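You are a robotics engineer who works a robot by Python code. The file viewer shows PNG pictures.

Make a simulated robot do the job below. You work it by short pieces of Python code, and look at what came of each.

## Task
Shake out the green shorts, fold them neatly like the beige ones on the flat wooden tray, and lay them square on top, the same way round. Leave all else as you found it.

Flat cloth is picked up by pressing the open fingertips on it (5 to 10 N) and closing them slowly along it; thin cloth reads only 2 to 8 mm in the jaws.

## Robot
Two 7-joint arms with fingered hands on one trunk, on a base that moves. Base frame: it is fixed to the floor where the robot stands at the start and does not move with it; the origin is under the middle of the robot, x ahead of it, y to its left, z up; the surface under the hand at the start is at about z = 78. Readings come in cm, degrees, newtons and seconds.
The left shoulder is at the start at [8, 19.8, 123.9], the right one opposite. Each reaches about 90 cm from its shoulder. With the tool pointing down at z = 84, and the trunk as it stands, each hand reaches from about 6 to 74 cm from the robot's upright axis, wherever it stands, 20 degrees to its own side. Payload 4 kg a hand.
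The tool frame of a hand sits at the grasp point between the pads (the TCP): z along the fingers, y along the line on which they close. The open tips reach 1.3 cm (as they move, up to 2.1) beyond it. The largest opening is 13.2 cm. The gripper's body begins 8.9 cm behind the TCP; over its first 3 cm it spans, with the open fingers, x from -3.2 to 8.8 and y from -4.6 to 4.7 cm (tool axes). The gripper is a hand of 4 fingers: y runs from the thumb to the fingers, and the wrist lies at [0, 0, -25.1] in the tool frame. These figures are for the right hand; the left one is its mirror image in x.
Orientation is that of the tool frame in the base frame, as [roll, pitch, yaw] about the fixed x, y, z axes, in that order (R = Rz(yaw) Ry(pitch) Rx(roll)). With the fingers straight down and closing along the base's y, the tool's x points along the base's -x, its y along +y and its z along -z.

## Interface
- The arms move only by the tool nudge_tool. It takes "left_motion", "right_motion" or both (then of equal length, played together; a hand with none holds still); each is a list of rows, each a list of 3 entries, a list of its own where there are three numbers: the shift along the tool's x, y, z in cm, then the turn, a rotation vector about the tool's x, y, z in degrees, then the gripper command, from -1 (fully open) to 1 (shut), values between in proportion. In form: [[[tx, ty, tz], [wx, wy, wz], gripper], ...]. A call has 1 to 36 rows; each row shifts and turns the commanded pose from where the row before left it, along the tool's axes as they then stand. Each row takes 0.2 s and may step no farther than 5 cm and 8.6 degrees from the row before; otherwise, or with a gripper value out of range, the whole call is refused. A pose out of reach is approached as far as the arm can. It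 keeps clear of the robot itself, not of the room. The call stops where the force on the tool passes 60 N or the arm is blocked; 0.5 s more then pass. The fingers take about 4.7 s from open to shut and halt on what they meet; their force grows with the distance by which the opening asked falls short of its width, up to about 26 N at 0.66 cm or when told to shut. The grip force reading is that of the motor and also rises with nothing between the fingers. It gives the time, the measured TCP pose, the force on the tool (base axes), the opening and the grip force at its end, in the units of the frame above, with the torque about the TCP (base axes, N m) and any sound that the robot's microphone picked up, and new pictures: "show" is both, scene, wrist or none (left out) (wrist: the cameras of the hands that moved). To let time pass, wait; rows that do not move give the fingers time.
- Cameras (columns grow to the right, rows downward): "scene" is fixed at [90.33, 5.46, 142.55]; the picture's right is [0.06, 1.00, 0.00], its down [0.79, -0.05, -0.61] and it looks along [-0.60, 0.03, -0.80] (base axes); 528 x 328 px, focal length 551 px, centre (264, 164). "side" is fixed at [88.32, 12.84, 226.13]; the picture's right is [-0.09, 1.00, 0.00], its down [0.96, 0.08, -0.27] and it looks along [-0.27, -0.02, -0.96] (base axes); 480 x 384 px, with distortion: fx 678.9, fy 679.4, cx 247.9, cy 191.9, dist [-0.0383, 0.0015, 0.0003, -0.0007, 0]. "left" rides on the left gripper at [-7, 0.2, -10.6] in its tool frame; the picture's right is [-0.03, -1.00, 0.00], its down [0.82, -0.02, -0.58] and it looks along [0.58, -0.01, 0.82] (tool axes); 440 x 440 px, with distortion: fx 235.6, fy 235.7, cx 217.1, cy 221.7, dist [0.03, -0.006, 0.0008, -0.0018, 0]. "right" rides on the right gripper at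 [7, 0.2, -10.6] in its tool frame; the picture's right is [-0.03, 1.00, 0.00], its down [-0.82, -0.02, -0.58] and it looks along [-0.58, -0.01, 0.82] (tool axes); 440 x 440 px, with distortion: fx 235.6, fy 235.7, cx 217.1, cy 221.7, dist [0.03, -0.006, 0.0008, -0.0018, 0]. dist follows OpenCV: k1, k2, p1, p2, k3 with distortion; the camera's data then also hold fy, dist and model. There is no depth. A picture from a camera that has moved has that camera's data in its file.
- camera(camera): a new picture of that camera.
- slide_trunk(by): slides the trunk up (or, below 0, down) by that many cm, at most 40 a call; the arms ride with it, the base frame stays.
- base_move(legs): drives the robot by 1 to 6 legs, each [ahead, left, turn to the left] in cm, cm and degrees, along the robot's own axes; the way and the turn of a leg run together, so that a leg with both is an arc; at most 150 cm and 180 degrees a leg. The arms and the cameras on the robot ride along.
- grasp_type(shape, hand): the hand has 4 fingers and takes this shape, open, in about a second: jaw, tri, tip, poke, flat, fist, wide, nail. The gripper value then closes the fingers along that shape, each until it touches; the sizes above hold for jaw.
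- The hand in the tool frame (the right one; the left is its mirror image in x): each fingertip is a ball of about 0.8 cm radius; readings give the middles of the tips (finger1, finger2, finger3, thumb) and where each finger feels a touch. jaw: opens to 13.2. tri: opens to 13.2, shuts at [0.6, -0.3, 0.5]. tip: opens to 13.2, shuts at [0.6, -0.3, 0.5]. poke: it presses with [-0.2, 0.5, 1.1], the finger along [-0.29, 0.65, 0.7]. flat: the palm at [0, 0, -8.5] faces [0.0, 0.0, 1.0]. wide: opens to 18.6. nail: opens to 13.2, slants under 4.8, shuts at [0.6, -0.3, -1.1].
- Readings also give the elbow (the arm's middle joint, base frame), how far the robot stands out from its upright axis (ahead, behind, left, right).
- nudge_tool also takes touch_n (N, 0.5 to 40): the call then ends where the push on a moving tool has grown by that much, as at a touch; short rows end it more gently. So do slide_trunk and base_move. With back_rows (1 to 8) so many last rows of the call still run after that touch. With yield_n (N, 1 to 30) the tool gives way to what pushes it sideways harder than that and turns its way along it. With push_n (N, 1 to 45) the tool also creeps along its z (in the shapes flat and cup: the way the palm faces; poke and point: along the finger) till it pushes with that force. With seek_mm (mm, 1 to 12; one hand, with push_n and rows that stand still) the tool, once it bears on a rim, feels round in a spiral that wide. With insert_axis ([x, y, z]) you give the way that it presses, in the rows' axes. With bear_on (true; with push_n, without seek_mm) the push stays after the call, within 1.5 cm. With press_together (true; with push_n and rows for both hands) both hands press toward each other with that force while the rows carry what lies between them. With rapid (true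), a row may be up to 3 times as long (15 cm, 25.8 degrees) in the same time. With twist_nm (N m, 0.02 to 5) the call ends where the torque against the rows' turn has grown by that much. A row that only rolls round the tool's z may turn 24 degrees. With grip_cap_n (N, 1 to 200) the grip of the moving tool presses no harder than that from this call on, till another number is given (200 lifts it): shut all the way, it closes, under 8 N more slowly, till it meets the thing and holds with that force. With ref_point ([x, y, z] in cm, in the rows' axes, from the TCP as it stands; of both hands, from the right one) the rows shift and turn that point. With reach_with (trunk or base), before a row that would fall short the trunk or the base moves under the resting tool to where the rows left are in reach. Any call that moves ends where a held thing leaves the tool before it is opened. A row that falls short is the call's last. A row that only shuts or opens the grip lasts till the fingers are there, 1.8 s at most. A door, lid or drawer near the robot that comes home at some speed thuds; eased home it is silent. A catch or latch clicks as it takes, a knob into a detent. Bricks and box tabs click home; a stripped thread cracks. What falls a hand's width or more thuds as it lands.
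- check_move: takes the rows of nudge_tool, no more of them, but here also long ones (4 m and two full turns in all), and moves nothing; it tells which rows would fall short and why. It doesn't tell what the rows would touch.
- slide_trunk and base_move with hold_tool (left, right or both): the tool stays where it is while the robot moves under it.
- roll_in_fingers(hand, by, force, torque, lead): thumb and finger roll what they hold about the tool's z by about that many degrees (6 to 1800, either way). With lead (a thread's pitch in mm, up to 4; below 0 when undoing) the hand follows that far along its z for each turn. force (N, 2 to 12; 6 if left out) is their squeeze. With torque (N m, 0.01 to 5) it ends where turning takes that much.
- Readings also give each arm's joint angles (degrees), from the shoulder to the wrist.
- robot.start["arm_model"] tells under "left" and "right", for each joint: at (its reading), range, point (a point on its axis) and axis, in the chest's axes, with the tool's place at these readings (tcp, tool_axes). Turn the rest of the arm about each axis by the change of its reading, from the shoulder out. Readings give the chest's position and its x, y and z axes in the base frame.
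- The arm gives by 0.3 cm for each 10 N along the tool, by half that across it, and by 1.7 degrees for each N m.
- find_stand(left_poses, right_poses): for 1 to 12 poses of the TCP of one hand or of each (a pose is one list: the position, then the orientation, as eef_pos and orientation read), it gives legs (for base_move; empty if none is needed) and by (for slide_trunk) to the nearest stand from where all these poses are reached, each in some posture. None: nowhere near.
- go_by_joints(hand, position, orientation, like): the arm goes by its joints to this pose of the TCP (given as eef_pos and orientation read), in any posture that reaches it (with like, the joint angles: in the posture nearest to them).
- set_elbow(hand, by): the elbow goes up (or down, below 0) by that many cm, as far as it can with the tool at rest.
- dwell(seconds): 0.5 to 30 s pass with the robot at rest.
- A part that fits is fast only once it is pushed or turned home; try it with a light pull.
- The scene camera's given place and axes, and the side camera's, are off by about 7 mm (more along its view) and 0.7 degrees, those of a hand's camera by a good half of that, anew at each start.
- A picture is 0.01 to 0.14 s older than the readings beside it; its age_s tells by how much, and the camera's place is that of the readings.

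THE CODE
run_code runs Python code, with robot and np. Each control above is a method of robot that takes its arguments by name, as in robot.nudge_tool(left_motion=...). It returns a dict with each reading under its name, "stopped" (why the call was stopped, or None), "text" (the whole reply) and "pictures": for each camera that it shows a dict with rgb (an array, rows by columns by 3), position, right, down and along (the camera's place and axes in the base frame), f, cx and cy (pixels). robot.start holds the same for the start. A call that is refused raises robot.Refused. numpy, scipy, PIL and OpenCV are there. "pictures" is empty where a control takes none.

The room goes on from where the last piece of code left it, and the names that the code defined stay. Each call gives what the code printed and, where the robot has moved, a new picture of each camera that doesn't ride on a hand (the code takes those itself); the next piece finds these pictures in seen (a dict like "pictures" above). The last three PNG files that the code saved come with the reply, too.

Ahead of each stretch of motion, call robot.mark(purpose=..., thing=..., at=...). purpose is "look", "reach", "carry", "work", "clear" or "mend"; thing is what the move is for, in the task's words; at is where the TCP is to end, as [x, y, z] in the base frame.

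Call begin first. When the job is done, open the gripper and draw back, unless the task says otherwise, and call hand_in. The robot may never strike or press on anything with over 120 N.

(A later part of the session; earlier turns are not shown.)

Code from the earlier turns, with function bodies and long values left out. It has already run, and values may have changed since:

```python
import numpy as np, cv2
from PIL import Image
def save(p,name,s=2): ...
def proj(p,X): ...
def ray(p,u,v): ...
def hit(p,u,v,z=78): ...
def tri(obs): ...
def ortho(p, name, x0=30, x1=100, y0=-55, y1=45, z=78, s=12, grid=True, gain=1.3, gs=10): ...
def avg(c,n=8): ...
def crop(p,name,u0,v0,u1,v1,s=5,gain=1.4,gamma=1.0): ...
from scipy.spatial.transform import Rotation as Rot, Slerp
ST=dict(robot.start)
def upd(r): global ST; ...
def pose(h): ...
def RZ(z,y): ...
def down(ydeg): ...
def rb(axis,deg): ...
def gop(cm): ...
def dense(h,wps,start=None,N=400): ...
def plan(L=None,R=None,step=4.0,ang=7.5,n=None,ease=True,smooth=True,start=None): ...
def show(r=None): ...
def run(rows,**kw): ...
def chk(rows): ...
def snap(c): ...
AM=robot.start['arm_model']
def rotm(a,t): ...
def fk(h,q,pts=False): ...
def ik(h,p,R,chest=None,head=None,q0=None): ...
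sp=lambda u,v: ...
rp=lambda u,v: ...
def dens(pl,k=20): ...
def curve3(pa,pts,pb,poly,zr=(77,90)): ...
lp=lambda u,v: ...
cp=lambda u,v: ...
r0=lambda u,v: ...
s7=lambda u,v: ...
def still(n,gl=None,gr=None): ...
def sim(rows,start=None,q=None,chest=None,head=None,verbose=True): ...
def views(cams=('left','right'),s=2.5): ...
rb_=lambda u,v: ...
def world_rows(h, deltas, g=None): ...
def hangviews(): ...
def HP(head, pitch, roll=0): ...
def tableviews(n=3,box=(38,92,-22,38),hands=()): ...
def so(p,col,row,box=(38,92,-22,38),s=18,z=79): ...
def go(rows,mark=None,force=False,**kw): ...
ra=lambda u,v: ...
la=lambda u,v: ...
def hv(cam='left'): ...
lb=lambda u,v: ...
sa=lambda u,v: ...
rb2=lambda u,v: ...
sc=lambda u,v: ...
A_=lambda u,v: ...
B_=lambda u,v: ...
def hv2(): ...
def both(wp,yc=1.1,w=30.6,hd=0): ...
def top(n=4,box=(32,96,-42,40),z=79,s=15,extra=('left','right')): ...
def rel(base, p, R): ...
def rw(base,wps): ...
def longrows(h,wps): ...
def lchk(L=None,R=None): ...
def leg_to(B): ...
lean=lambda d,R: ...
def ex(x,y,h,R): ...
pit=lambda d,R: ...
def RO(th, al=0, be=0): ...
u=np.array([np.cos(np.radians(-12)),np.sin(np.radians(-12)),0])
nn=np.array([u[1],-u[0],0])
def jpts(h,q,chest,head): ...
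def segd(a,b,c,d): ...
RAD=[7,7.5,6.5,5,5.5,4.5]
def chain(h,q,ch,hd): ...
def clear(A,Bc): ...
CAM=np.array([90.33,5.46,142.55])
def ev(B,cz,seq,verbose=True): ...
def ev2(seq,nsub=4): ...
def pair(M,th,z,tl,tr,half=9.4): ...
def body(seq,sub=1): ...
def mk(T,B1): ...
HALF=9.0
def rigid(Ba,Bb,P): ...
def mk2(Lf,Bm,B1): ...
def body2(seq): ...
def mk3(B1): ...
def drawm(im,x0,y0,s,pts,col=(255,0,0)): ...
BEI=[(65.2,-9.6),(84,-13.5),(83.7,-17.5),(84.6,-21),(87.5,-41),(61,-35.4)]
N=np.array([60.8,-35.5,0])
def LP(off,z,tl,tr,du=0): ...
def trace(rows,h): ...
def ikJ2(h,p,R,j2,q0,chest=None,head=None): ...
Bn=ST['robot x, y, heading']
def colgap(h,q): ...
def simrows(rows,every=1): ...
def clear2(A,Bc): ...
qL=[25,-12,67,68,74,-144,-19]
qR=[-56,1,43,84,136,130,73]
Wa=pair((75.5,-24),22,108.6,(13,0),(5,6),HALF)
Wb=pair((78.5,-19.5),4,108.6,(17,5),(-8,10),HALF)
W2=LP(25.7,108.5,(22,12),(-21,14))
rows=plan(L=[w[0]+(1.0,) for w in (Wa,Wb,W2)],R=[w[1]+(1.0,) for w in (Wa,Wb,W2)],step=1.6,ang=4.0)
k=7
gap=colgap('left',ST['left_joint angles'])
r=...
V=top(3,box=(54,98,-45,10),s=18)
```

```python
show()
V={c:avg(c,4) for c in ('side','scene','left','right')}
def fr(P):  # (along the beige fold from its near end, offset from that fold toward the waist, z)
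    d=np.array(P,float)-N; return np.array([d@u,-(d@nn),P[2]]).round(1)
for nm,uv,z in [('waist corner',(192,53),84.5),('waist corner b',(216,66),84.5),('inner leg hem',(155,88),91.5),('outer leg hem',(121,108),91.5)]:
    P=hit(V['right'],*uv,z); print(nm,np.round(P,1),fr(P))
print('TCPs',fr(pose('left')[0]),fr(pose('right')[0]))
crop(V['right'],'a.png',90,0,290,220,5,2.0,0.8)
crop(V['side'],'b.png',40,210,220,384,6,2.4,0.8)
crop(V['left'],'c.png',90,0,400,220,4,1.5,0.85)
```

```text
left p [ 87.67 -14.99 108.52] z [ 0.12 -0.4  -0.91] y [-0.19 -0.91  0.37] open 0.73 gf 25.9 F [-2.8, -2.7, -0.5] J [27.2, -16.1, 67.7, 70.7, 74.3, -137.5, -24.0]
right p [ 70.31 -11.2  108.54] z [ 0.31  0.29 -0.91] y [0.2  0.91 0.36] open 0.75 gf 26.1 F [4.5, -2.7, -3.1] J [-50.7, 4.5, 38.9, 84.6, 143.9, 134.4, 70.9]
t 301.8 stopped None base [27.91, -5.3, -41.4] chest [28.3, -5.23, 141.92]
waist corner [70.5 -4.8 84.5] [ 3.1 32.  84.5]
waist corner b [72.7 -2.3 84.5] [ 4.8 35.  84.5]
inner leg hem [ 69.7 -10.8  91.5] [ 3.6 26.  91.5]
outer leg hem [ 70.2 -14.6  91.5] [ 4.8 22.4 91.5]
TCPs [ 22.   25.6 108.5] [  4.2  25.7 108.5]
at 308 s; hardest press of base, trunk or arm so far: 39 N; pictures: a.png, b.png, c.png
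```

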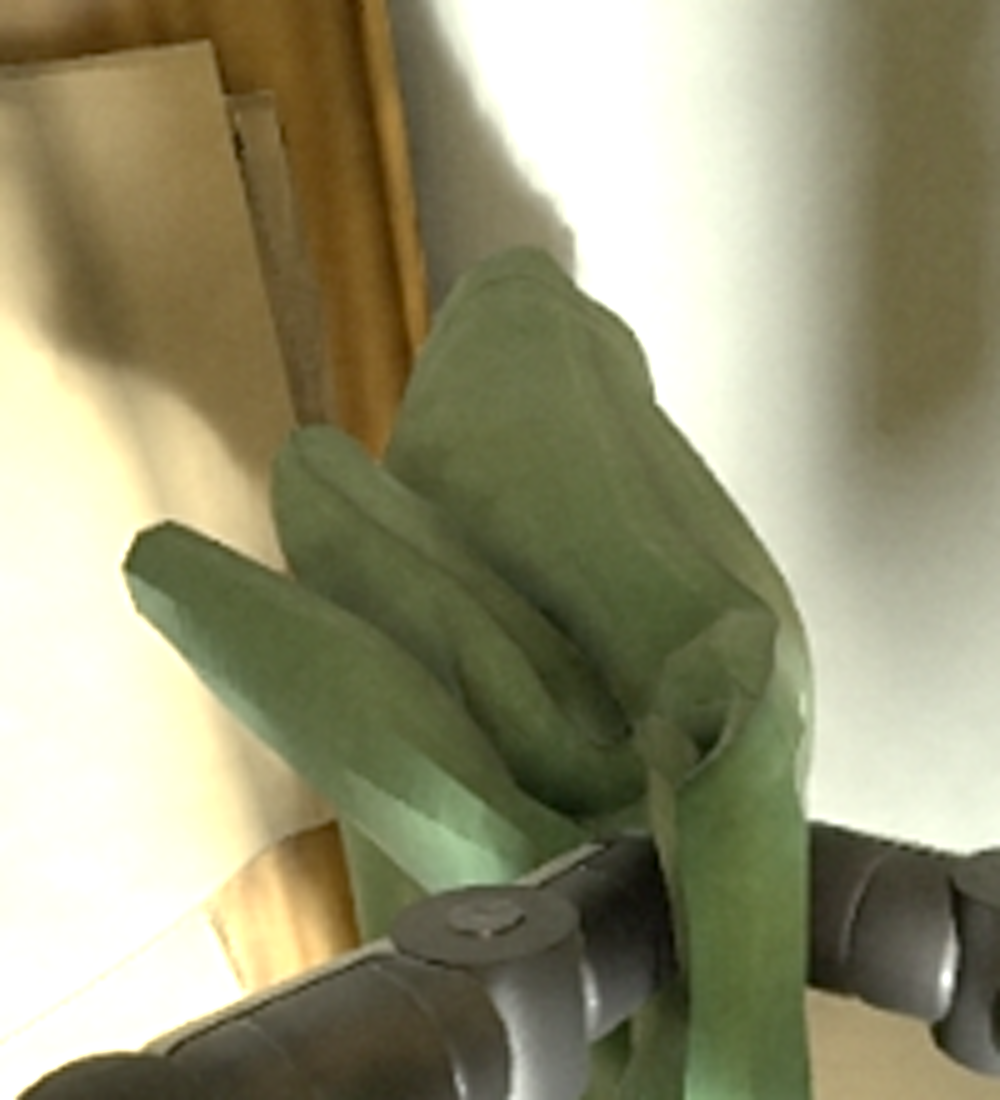

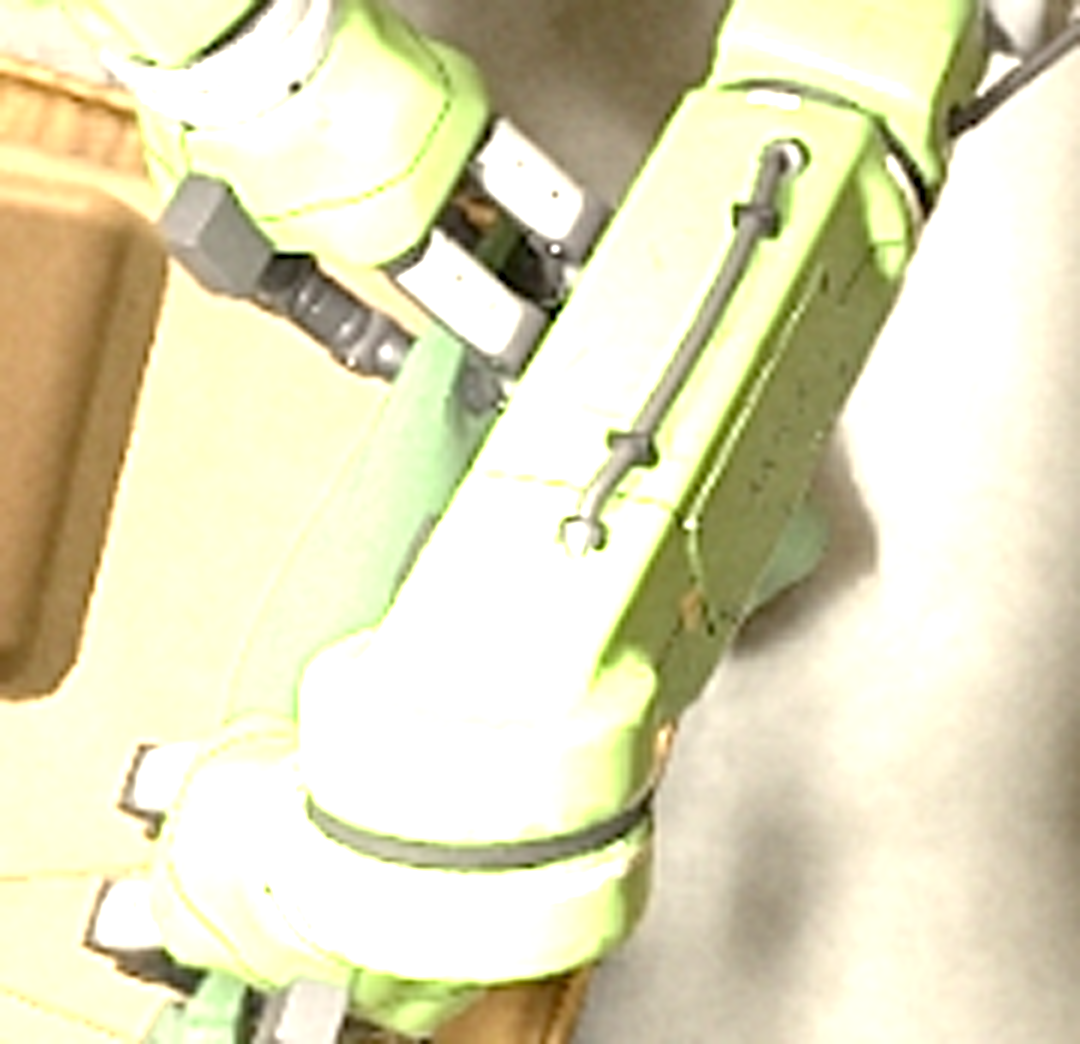

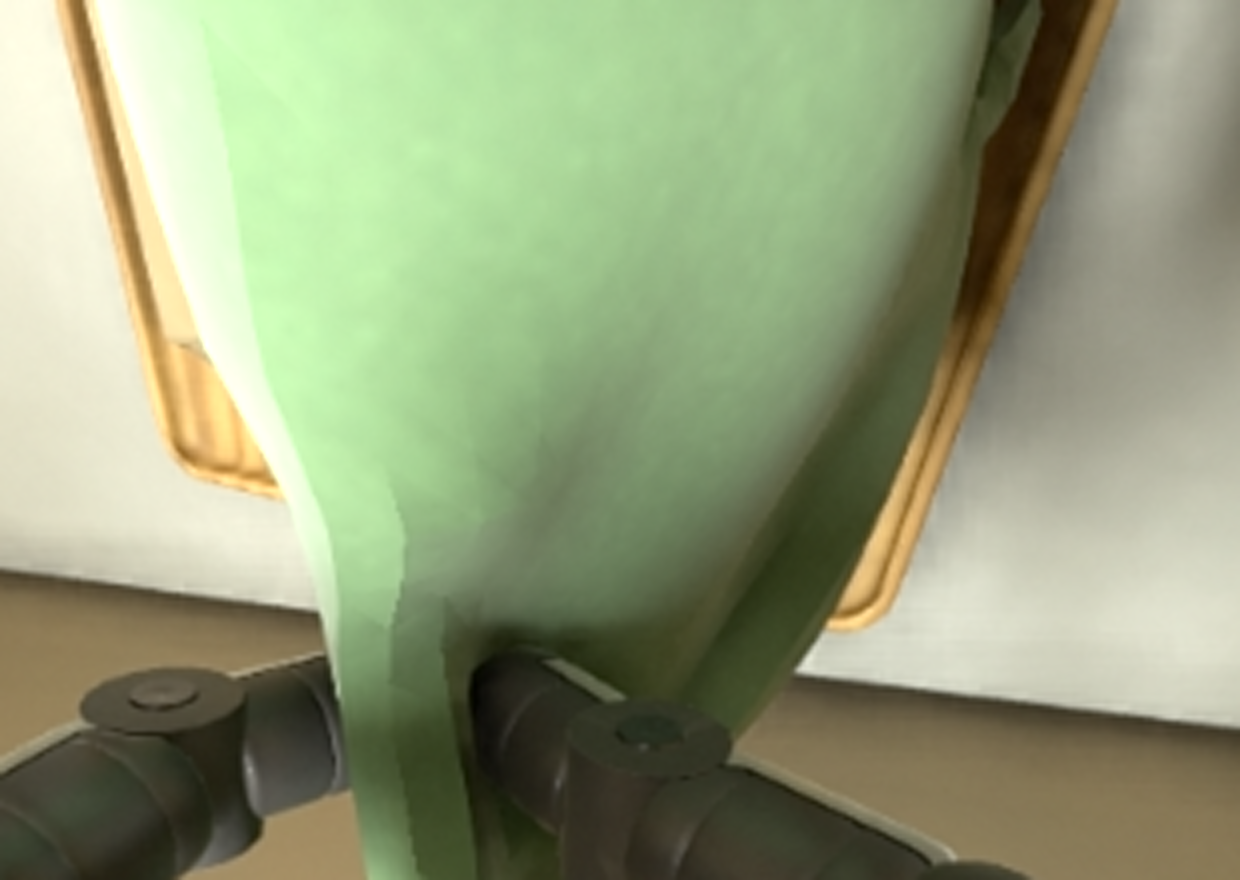

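```python
def LQ(offL,offR,z,tl,tr,du=0):
    dv=offL-offR; th=-12+np.degrees(np.arcsin(dv/18.0))
    c=N+(4.1+du)*u-offR*nn; d=np.array([np.cos(np.radians(th)),np.sin(np.radians(th)),0])
    return pair((c+HALF*d)[:2],th,z,tl,tr,HALF)
qL=ST['left_joint angles']; qR=ST['right_joint angles']
for oL,oR,tl,tr in [(28,25.7,(10,4),(-21,8)),(28,25.7,(12,5),(-24,8)),(28,25.5,(14,5),(-22,6)),(28,25,(12,4),(-22,6)),(28.5,25,(12,4),(-25,4))]:
    P=LQ(oL,oR,104.5,tl,tr); a,e1,_=ik('left',*P[0],q0=qL); b,e2,_=ik('right',*P[1],q0=qR)
    A=chain('left',a,ST['chest position'],Bn[2]); B=chain('right',b,ST['chest position'],Bn[2])
    print(oL,oR,tl,tr,round(max(e1,e2),1),clear2(A,B),'cam',np.linalg.norm(A[4]-CAM).round(1),'col',colgap('left',a).round(1),a.round(0),b.round(0))
A=chain('left',qL,ST['chest position'],Bn[2]); B=chain('right',qR,ST['chest position'],Bn[2]); print('now',clear2(A,B),np.linalg.norm(A[4]-CAM).round(1))
```

```text
28 25.7 (10, 4) (-21, 8) 0.0 (np.float64(2.4), 2, 5) cam 19.5 col 8.4 [  24.  -11.   66.   62.   65. -143.  -17.] [-48.   9.  35.  76. 149. 135.  61.]
28 25.7 (12, 5) (-24, 8) 0.0 (np.float64(3.4), 2, 5) cam 19.1 col 8.1 [  25.  -12.   65.   64.   66. -141.  -18.] [-47.   9.  34.  77. 154. 133.  61.]
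28 25.5 (14, 5) (-22, 6) 0.0 (np.float64(3.6), 2, 5) cam 18.7 col 8.0 [  26.  -13.   65.   65.   67. -140.  -19.] [-47.  10.  35.  73. 150. 137.  58.]
28 25 (12, 4) (-22, 6) 0.0 (np.float64(3.7), 2, 5) cam 19.0 col 8.1 [  25.  -12.   66.   63.   66. -141.  -16.] [-47.  10.  35.  73. 150. 138.  55.]
28.5 25 (12, 4) (-25, 4) 0.0 (np.float64(4.6), 2, 5) cam 18.8 col 7.9 [  25.  -13.   66.   64.   66. -141.  -15.] [-45.  12.  34.  70. 152. 139.  52.]
now (np.float64(2.6), 2, 5) 16.3
at 308 s; hardest press of base, trunk or arm so far: 39 N; pictures: none, as the robot has not moved
```

```python
P1=LQ(28.3,25.5,104.5,(10,3),(-21,5))
rows=plan(L=[P1[0]+(1.0,)],R=[P1[1]+(1.0,)],step=1.2,ang=3.0)
simrows(rows,2)
r=go(rows,('carry','green shorts: lay on the beige ones',[82.4,-36.6,84.5]))
if r and not r['stopped'] and 'leant' not in r['text']:
    r=upd(robot.slide_trunk(by=-6.0)); show(r)
V={c:avg(c,3) for c in ('side','scene','left','right')}
ortho(V['side'],'a.png',54,98,-45,10,z=80,s=18,gain=1.3,gs=5)
crop({'rgb':np.hstack([V['left']['rgb'],V['right']['rgb']])},'b.png',0,0,880,440,1.7,1.4,0.85)
crop(V['right'],'c.png',70,0,330,260,4,2.0,0.8)
```

```text
1 e0.0 col7.2,10.6 clr2.6 cam16 span17.8 wL[85.0, -5.0, 131.0] qL[27, -16, 67, 70, 73, -138, -23] qR[-51, 5, 38, 83, 145, 135, 70]
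 3 e0.0 col7.5,10.5 clr2.7 cam17 span17.8 wL[85.0, -6.0, 131.0] qL[26, -14, 67, 67, 71, -140, -20] qR[-49, 7, 38, 79, 146, 136, 65]
 5 e0.0 col8.0,10.5 clr2.8 cam18 span17.9 wL[86.0, -7.0, 130.0] qL[25, -12, 67, 63, 68, -142, -17] qR[-48, 9, 37, 75, 147, 138, 59]
 7 e0.0 col8.4,10.5 clr2.9 cam19 span18.0 wL[87.0, -8.0, 129.0] qL[24, -11, 66, 61, 66, -143, -15] qR[-48, 11, 36, 71, 148, 139, 56]
left p [ 88.09 -12.38 104.51] z [ 0.04 -0.18 -0.98] y [-0.06 -0.98  0.18] open 0.72 gf 26.6 F [-3.9, -1.1, -0.6] J [24.0, -11.0, 66.8, 61.2, 67.0, -144.4, -14.6]
right p [ 69.99 -11.51 104.49] z [ 0.11  0.35 -0.93] y [0.05 0.93 0.36] open 0.75 gf 26.0 F [3.2, -1.3, -3.0] J [-47.4, 10.4, 36.6, 71.9, 147.4, 139.4, 55.4]
t 310.3 stopped None base [27.91, -5.3, -41.4] chest [28.34, -5.25, 141.71]
  > left joints allow a turn about the tool's z of: [170.0, -200.0]
  > right joints allow a turn about the tool's z of: [120.0, -230.0]
  > hardest press of base, trunk or arm so far: 39 N
  > stops so far: 1
left p [ 88.05 -12.41  98.51] z [ 0.04 -0.18 -0.98] y [-0.06 -0.98  0.18] open 0.72 gf 26.4 F [0.4, -2.2, 0.8] J [24.0, -10.3, 64.7, 62.8, 67.4, -144.9, -14.2]
right p [ 70.01 -11.49  98.55] z [ 0.11  0.35 -0.93] y [0.05 0.93 0.36] open 0.75 gf 25.7 F [3.2, -2.0, -3.1] J [-47.4, 10.0, 37.2, 71.1, 148.1, 138.3, 56.0]
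t 311.7 stopped None base [27.91, -5.3, -41.4] chest [28.29, -5.25, 136.0]
  > hardest press of base, trunk or arm so far: 39 N
  > stops so far: 1
at 313 s; hardest press of base, trunk or arm so far: 39 N; pictures: scene, side, a.png, b.png, c.png
```

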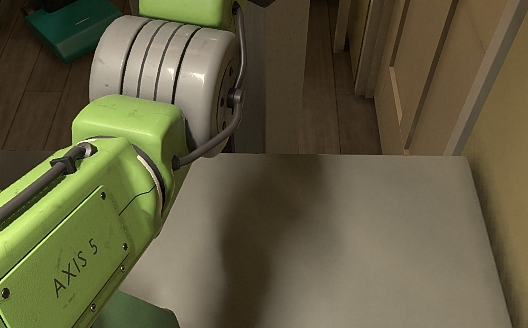

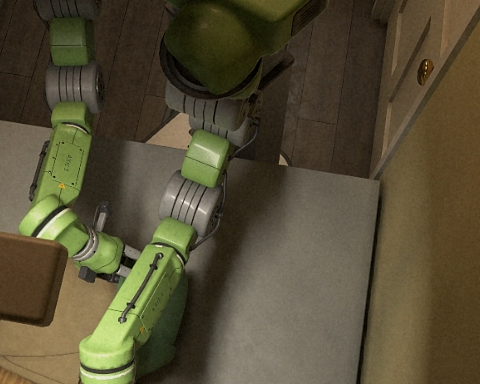

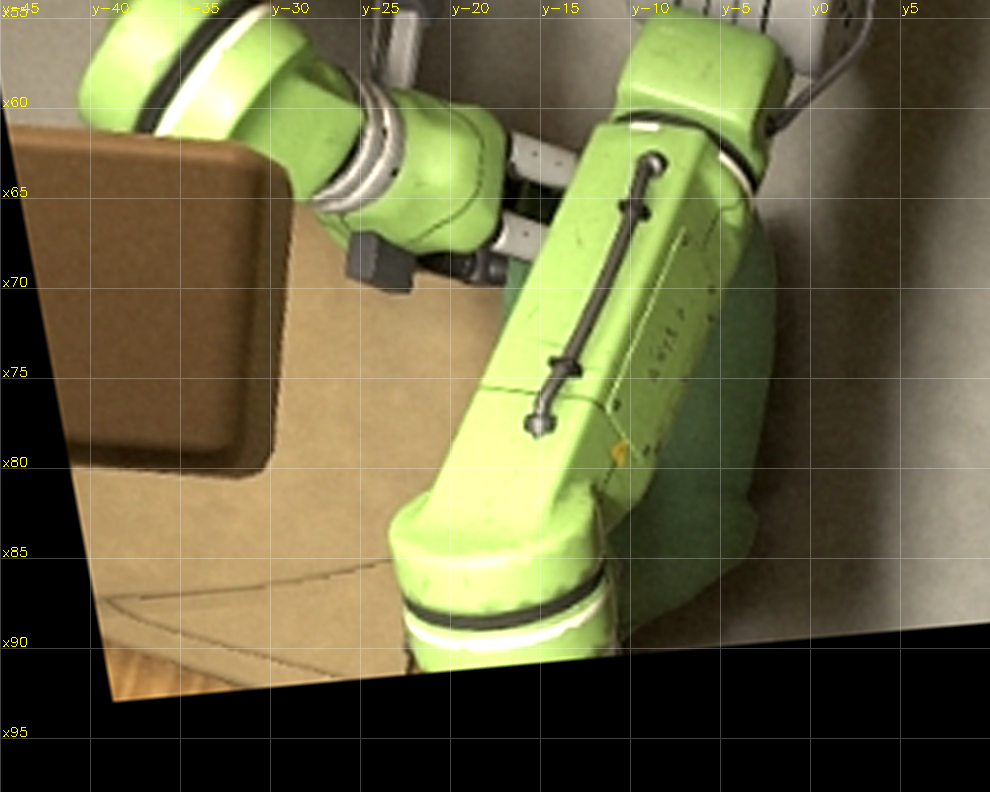

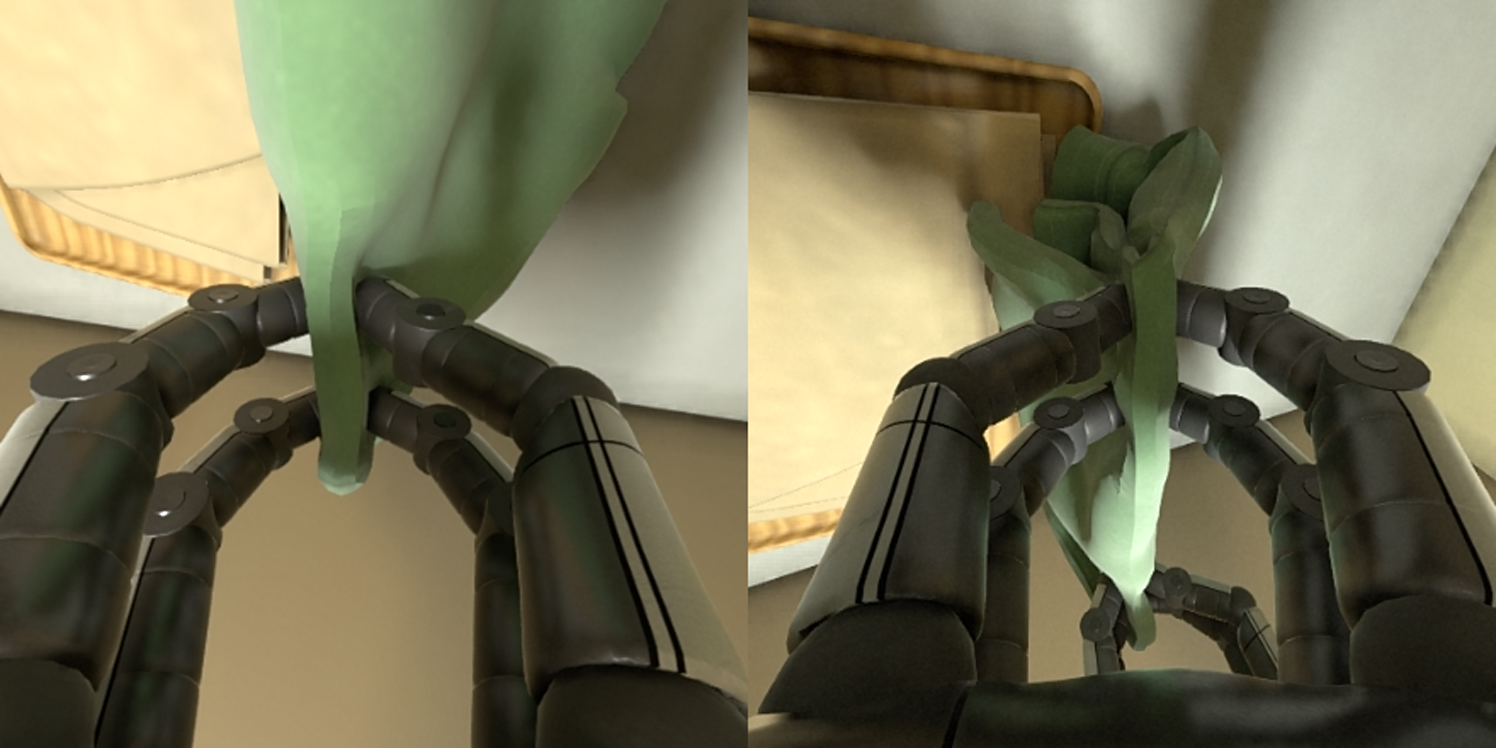

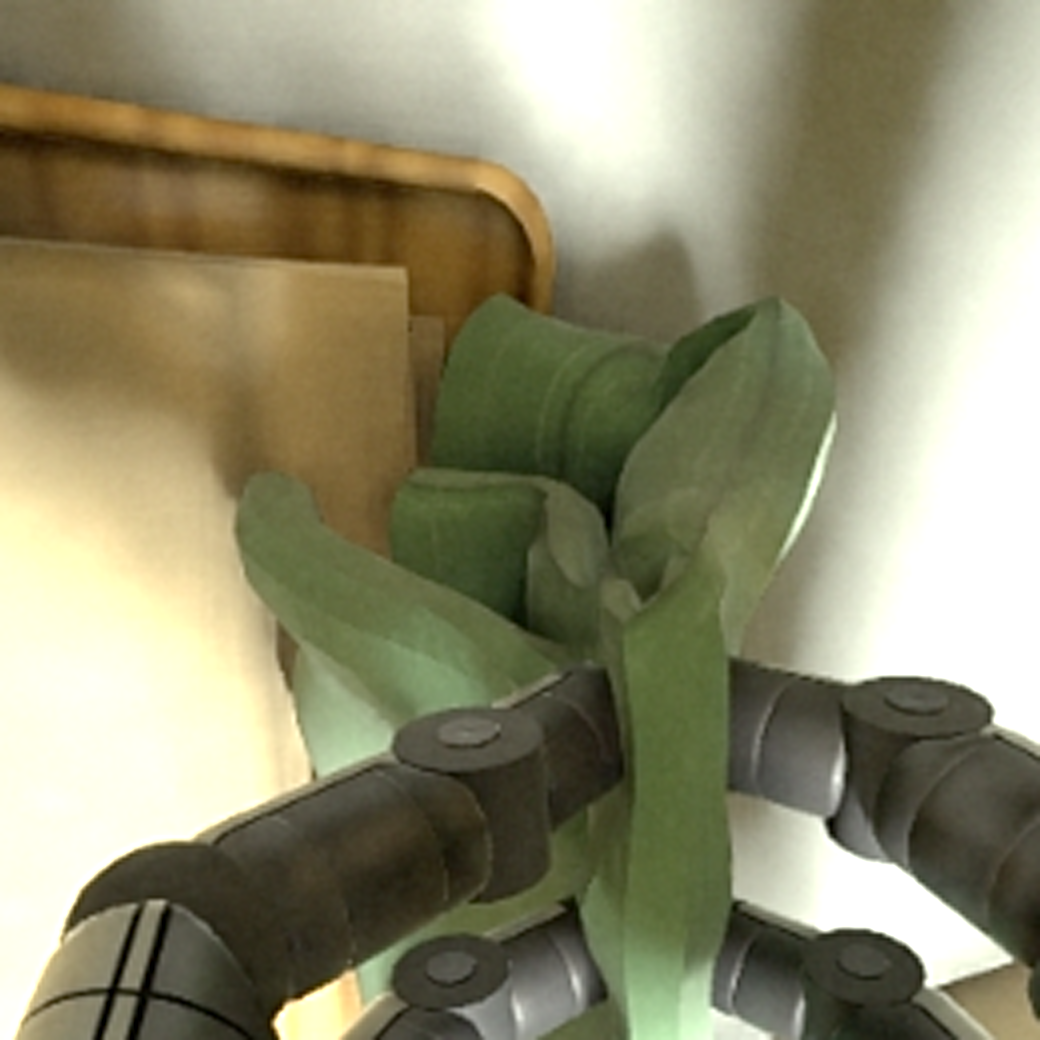

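```python
for nm,uv,z in [('waist edge',(195,74),80.3),('waist edge2',(178,112),80.3),('inner hem',(170,128),81.9),('outer hem',(134,122),82)]:
    P=hit(V['right'],*uv,z); print(nm,np.round(P,1),fr(P))
P2=LQ(21.5,20.5,99.0,(4,2),(-19,4)); P3=LQ(15.5,15.5,98.8,(-3,2),(-17,3))
rows=plan(L=[P2[0]+(1.0,),P3[0]+(1.0,)],R=[P2[1]+(1.0,),P3[1]+(1.0,)],step=1.3,ang=3.0)
simrows(rows,3)
r=go(rows,('carry','green shorts: lay on the beige ones',[82.4,-36.6,84.5]))
def look():
    global V
    V={c:avg(c,3) for c in ('side','scene','left','right')}
    im=drawm(ortho(V['side'],None,54,98,-45,5,z=82,s=18,gain=1.3,gs=5),54,-45,18,BEI); Image.fromarray(im).save('a.png')
    crop({'rgb':np.hstack([V['left']['rgb'],V['right']['rgb']])},'b.png',0,0,880,440,1.7,1.4,0.85)
look()
crop(V['right'],'c.png',120,0,400,280,4,2.0,0.8)
```

```text
waist edge [66.6 -6.6 80.3] [-0.4 29.4 80.3]
waist edge2 [69.8 -9.1 80.3] [ 3.3 27.7 80.3]
inner hem [ 70.8 -10.6  81.9] [ 4.6 26.4 81.9]
outer hem [ 69.5 -14.   82. ] [ 4.  22.8 82. ]
 1 e0.0 col8.8,10.4 clr2.8 cam24 span18.1 wL[87.0, -9.0, 123.0] qL[23, -10, 64, 62, 67, -145, -14] qR[-47, 10, 37, 71, 148, 139, 56]
 4 e0.0 col9.4,10.3 clr2.3 cam27 span18.0 wL[87.0, -13.0, 124.0] qL[17, -6, 64, 59, 65, -146, -11] qR[-45, 8, 40, 71, 145, 142, 54]
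 7 e0.0 col10.2,10.1 clr1.8 cam30 span18.0 wL[86.0, -18.0, 124.0] qL[11, -2, 63, 54, 62, -147, -8] qR[-42, 6, 42, 72, 142, 145, 52]
10 e0.0 col11.1,9.8 clr1.1 cam35 span18.0 wL[85.0, -24.0, 124.0] qL[5, 4, 60, 50, 58, -148, -6] qR[-39, 4, 45, 71, 138, 147, 48]
12 e0.0 col11.7,9.7 clr0.8 cam37 span18.0 wL[85.0, -26.0, 124.0] qL[2, 6, 58, 48, 56, -147, -5] qR[-38, 3, 46, 71, 137, 148, 46]
left p [ 85.64 -24.96  98.73] z [ 0.04  0.05 -1.  ] y [-0.2  -0.98 -0.06] open 0.69 gf 25.6 F [-1.2, -1.0, 1.1] J [1.9, 6.0, 59.7, 46.7, 54.9, -146.5, -5.2]
right p [ 68.03 -21.2   98.77] z [ 0.11  0.28 -0.95] y [0.19 0.93 0.3 ] open 0.74 gf 26.2 F [3.1, -1.8, -1.9] J [-37.4, 2.9, 45.6, 71.2, 137.4, 148.9, 45.5]
t 316.3 stopped None base [27.91, -5.31, -41.4] chest [28.3, -5.36, 136.0]
  > left joints allow a turn about the tool's z of: [180.0, -190.0]
  > right joints allow a turn about the tool's z of: [70.0, -230.0]
  > hardest press of base, trunk or arm so far: 39 N
  > stops so far: 1
at 317 s; hardest press of base, trunk or arm so far: 39 N; pictures: scene, side, a.png, b.png, c.png
```

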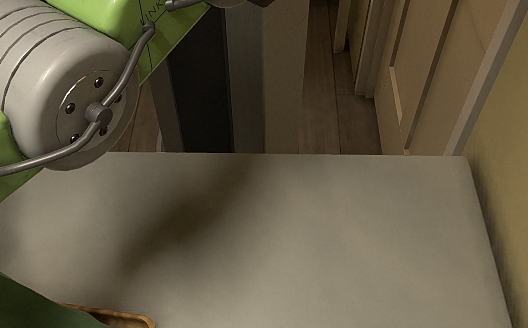

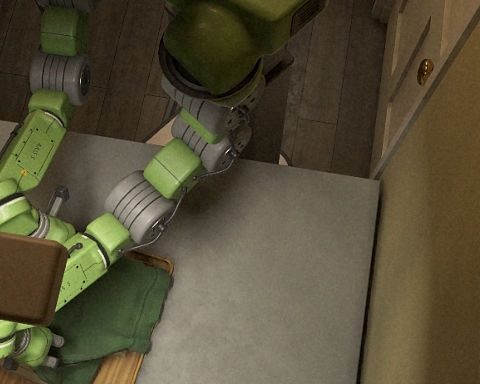

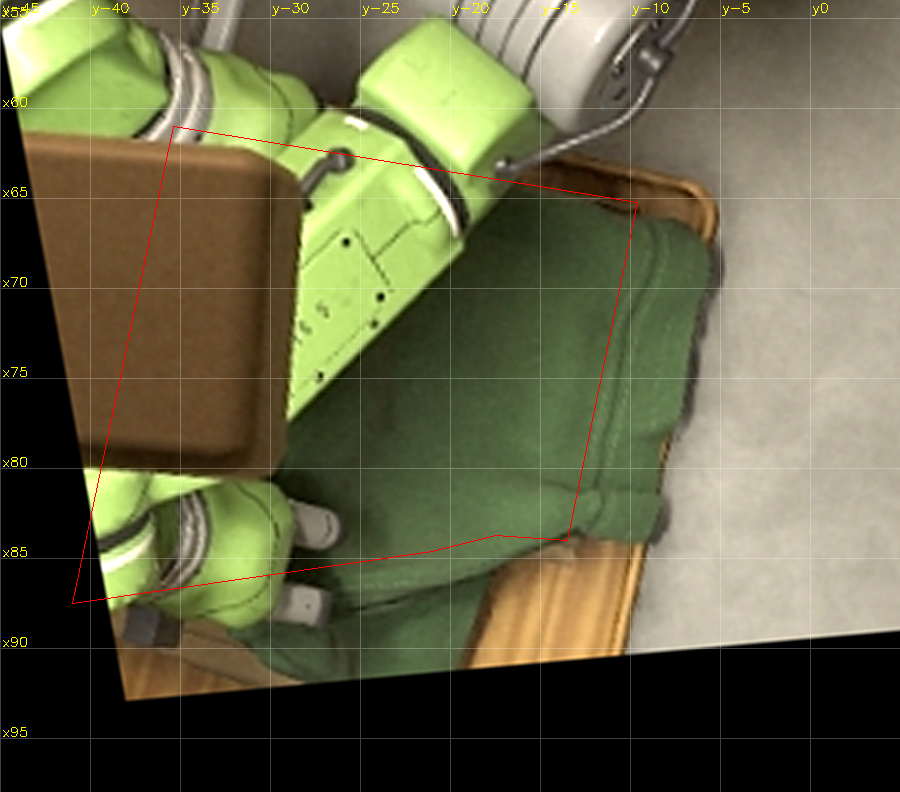

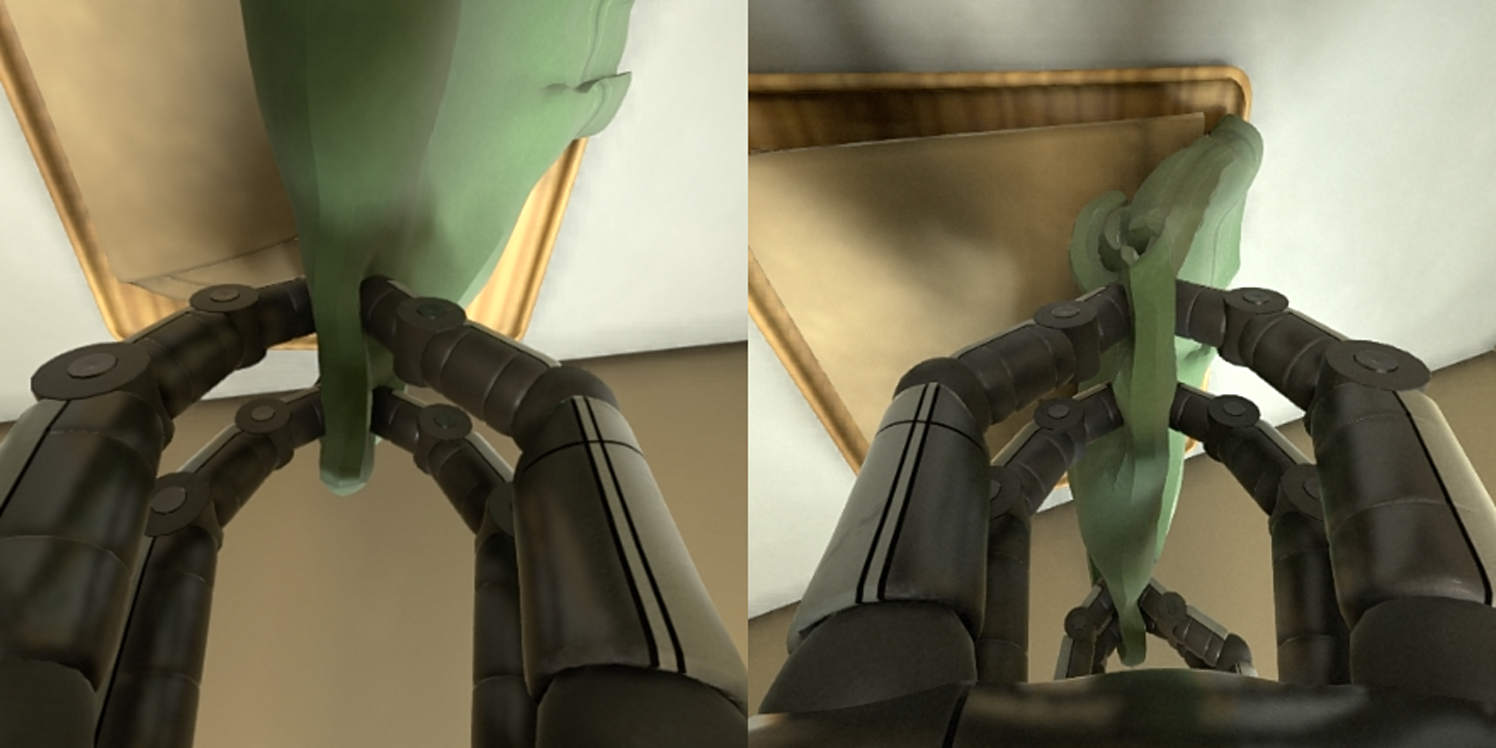

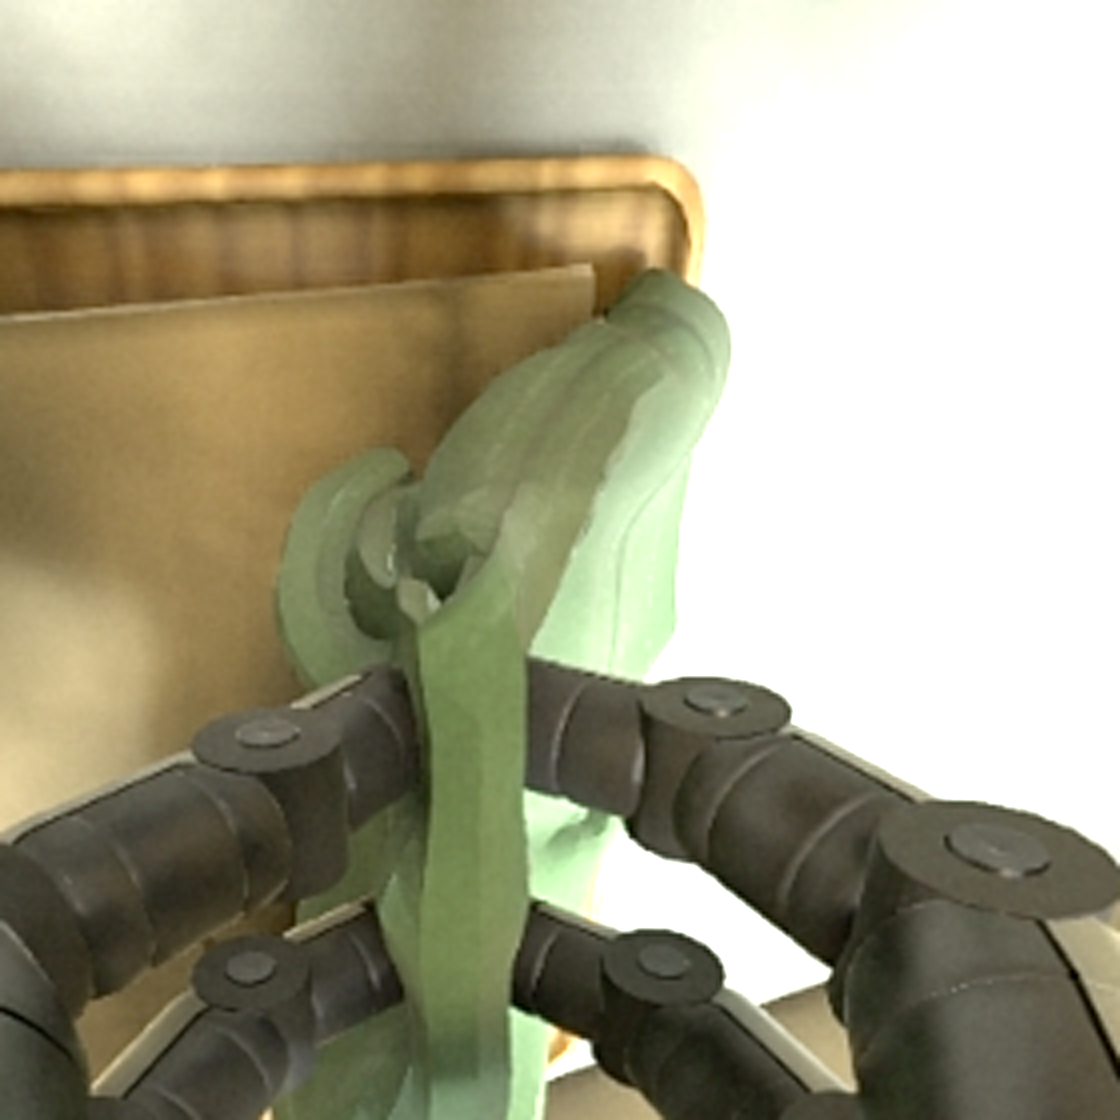

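```python
A=chain('left',ST['left_joint angles'],ST['chest position'],Bn[2]); B=chain('right',ST['right_joint angles'],ST['chest position'],Bn[2]); print('now',clear2(A,B))
PP=[LQ(11.5,11.5,95,(-4,1),(-18,4)),LQ(7.5,7.5,90,(-8,1),(-18,4)),LQ(4.3,4.3,85.6,(-12,1),(-18,4))]
rows=plan(L=[p[0]+(1.0,) for p in PP],R=[p[1]+(1.0,) for p in PP],step=1.3,ang=3.0)
simrows(rows,2); chk(rows)
for p in PP:
    a,e1,_=ik('left',*p[0]); b,e2,_=ik('right',*p[1]); print(clear2(chain('left',a,ST['chest position'],Bn[2]),chain('right',b,ST['chest position'],Bn[2])))
```

```text
now (np.float64(0.9), 2, 4)
 1 e0.0 col11.7,9.7 clr1.0 cam38 span18.0 wL[84.0, -27.0, 123.0] qL[2, 7, 58, 47, 54, -145, -6] qR[-37, 3, 45, 71, 138, 148, 46]
 3 e0.0 col12.4,9.5 clr1.7 cam40 span18.0 wL[84.0, -29.0, 122.0] qL[0, 10, 54, 46, 51, -142, -6] qR[-35, 2, 43, 73, 141, 145, 46]
 5 e0.0 col13.1,9.3 clr2.4 cam43 span18.0 wL[84.0, -30.0, 120.0] qL[-2, 13, 49, 45, 48, -138, -8] qR[-32, 1, 40, 74, 144, 141, 46]
 7 e0.0 col14.0,9.2 clr2.8 cam46 span18.0 wL[84.0, -33.0, 118.0] qL[-4, 17, 43, 43, 44, -133, -9] qR[-30, 1, 38, 74, 147, 137, 46]
 9 e0.0 col15.0,9.1 clr3.2 cam49 span18.0 wL[83.0, -35.0, 116.0] qL[-6, 22, 37, 40, 39, -128, -10] qR[-28, 1, 35, 73, 150, 133, 46]
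11 e0.0 col16.2,9.1 clr3.7 cam52 span18.0 wL[83.0, -37.0, 114.0] qL[-8, 27, 31, 37, 35, -123, -11] qR[-26, 2, 33, 72, 152, 129, 45]
13 e0.0 col17.7,9.2 clr3.8 cam55 span18.0 wL[82.0, -39.0, 112.0] qL[-10, 34, 23, 32, 30, -116, -12] qR[-24, 3, 30, 71, 154, 125, 45]
15 e0.0 col19.0,9.4 clr4.0 cam57 span18.0 wL[82.0, -41.0, 110.0] qL[-11, 40, 16, 28, 26, -111, -13] qR[-23, 3, 29, 69, 156, 123, 45]
15 rows: every row is in reach
left fingertips at the last pose, as now bent (base frame): [[81.3, -36.7, 84.9], [85.0, -36.9, 85.1], [85.3, -35.2, 85.6], [81.6, -34.8, 85.3]]
right fingertips at the last pose, as now bent (base frame): [[64.3, -30.6, 85.6], [67.8, -31.4, 85.8], [67.4, -33.2, 85.2], [64.0, -32.2, 85.1]]
(np.float64(2.5), 2, 4)
(np.float64(3.5), 2, 4)
(np.float64(4.0), 3, 4)
at 317 s; hardest press of base, trunk or arm so far: 39 N; pictures: scene, side
```

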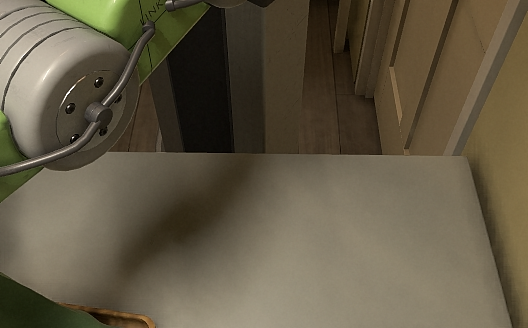

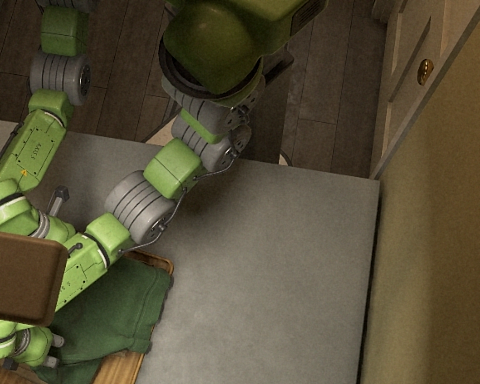

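```python
r=go(rows,('carry','green shorts: lay on the beige ones',[82.4,-36.6,84.5]))
look()
ims=[drawm(ortho(V[c],None,54,98,-48,-2,z=82,s=16,gain=1.4,gs=5),54,-48,16,BEI) for c in ('left','right')]
Image.fromarray(np.hstack(ims)).save('c.png')
```

```text
left p [ 83.31 -35.96  85.61] z [ 0.06  0.19 -0.98] y [-0.21 -0.96 -0.2 ] open 0.68 gf 25.8 F [0.0, 1.2, 1.9] J [-11.4, 39.2, 17.5, 28.7, 27.2, -112.6, -12.6]
right p [ 65.68 -32.27  85.73] z [ 0.14  0.28 -0.95] y [0.2  0.93 0.31] open 0.74 gf 25.9 F [4.4, -0.4, -0.7] J [-22.5, 1.4, 31.9, 68.9, 155.6, 123.2, 44.9]
t 320.4 stopped None base [27.91, -5.3, -41.4] chest [28.29, -5.45, 135.61]
  > left joints allow a turn about the tool's z of: [160.0, -190.0]
  > right joints allow a turn about the tool's z of: [130.0, -220.0]
  > hardest press of base, trunk or arm so far: 39 N
  > stops so far: 1
at 321 s; hardest press of base, trunk or arm so far: 39 N; pictures: scene, side, a.png, b.png, c.png
```

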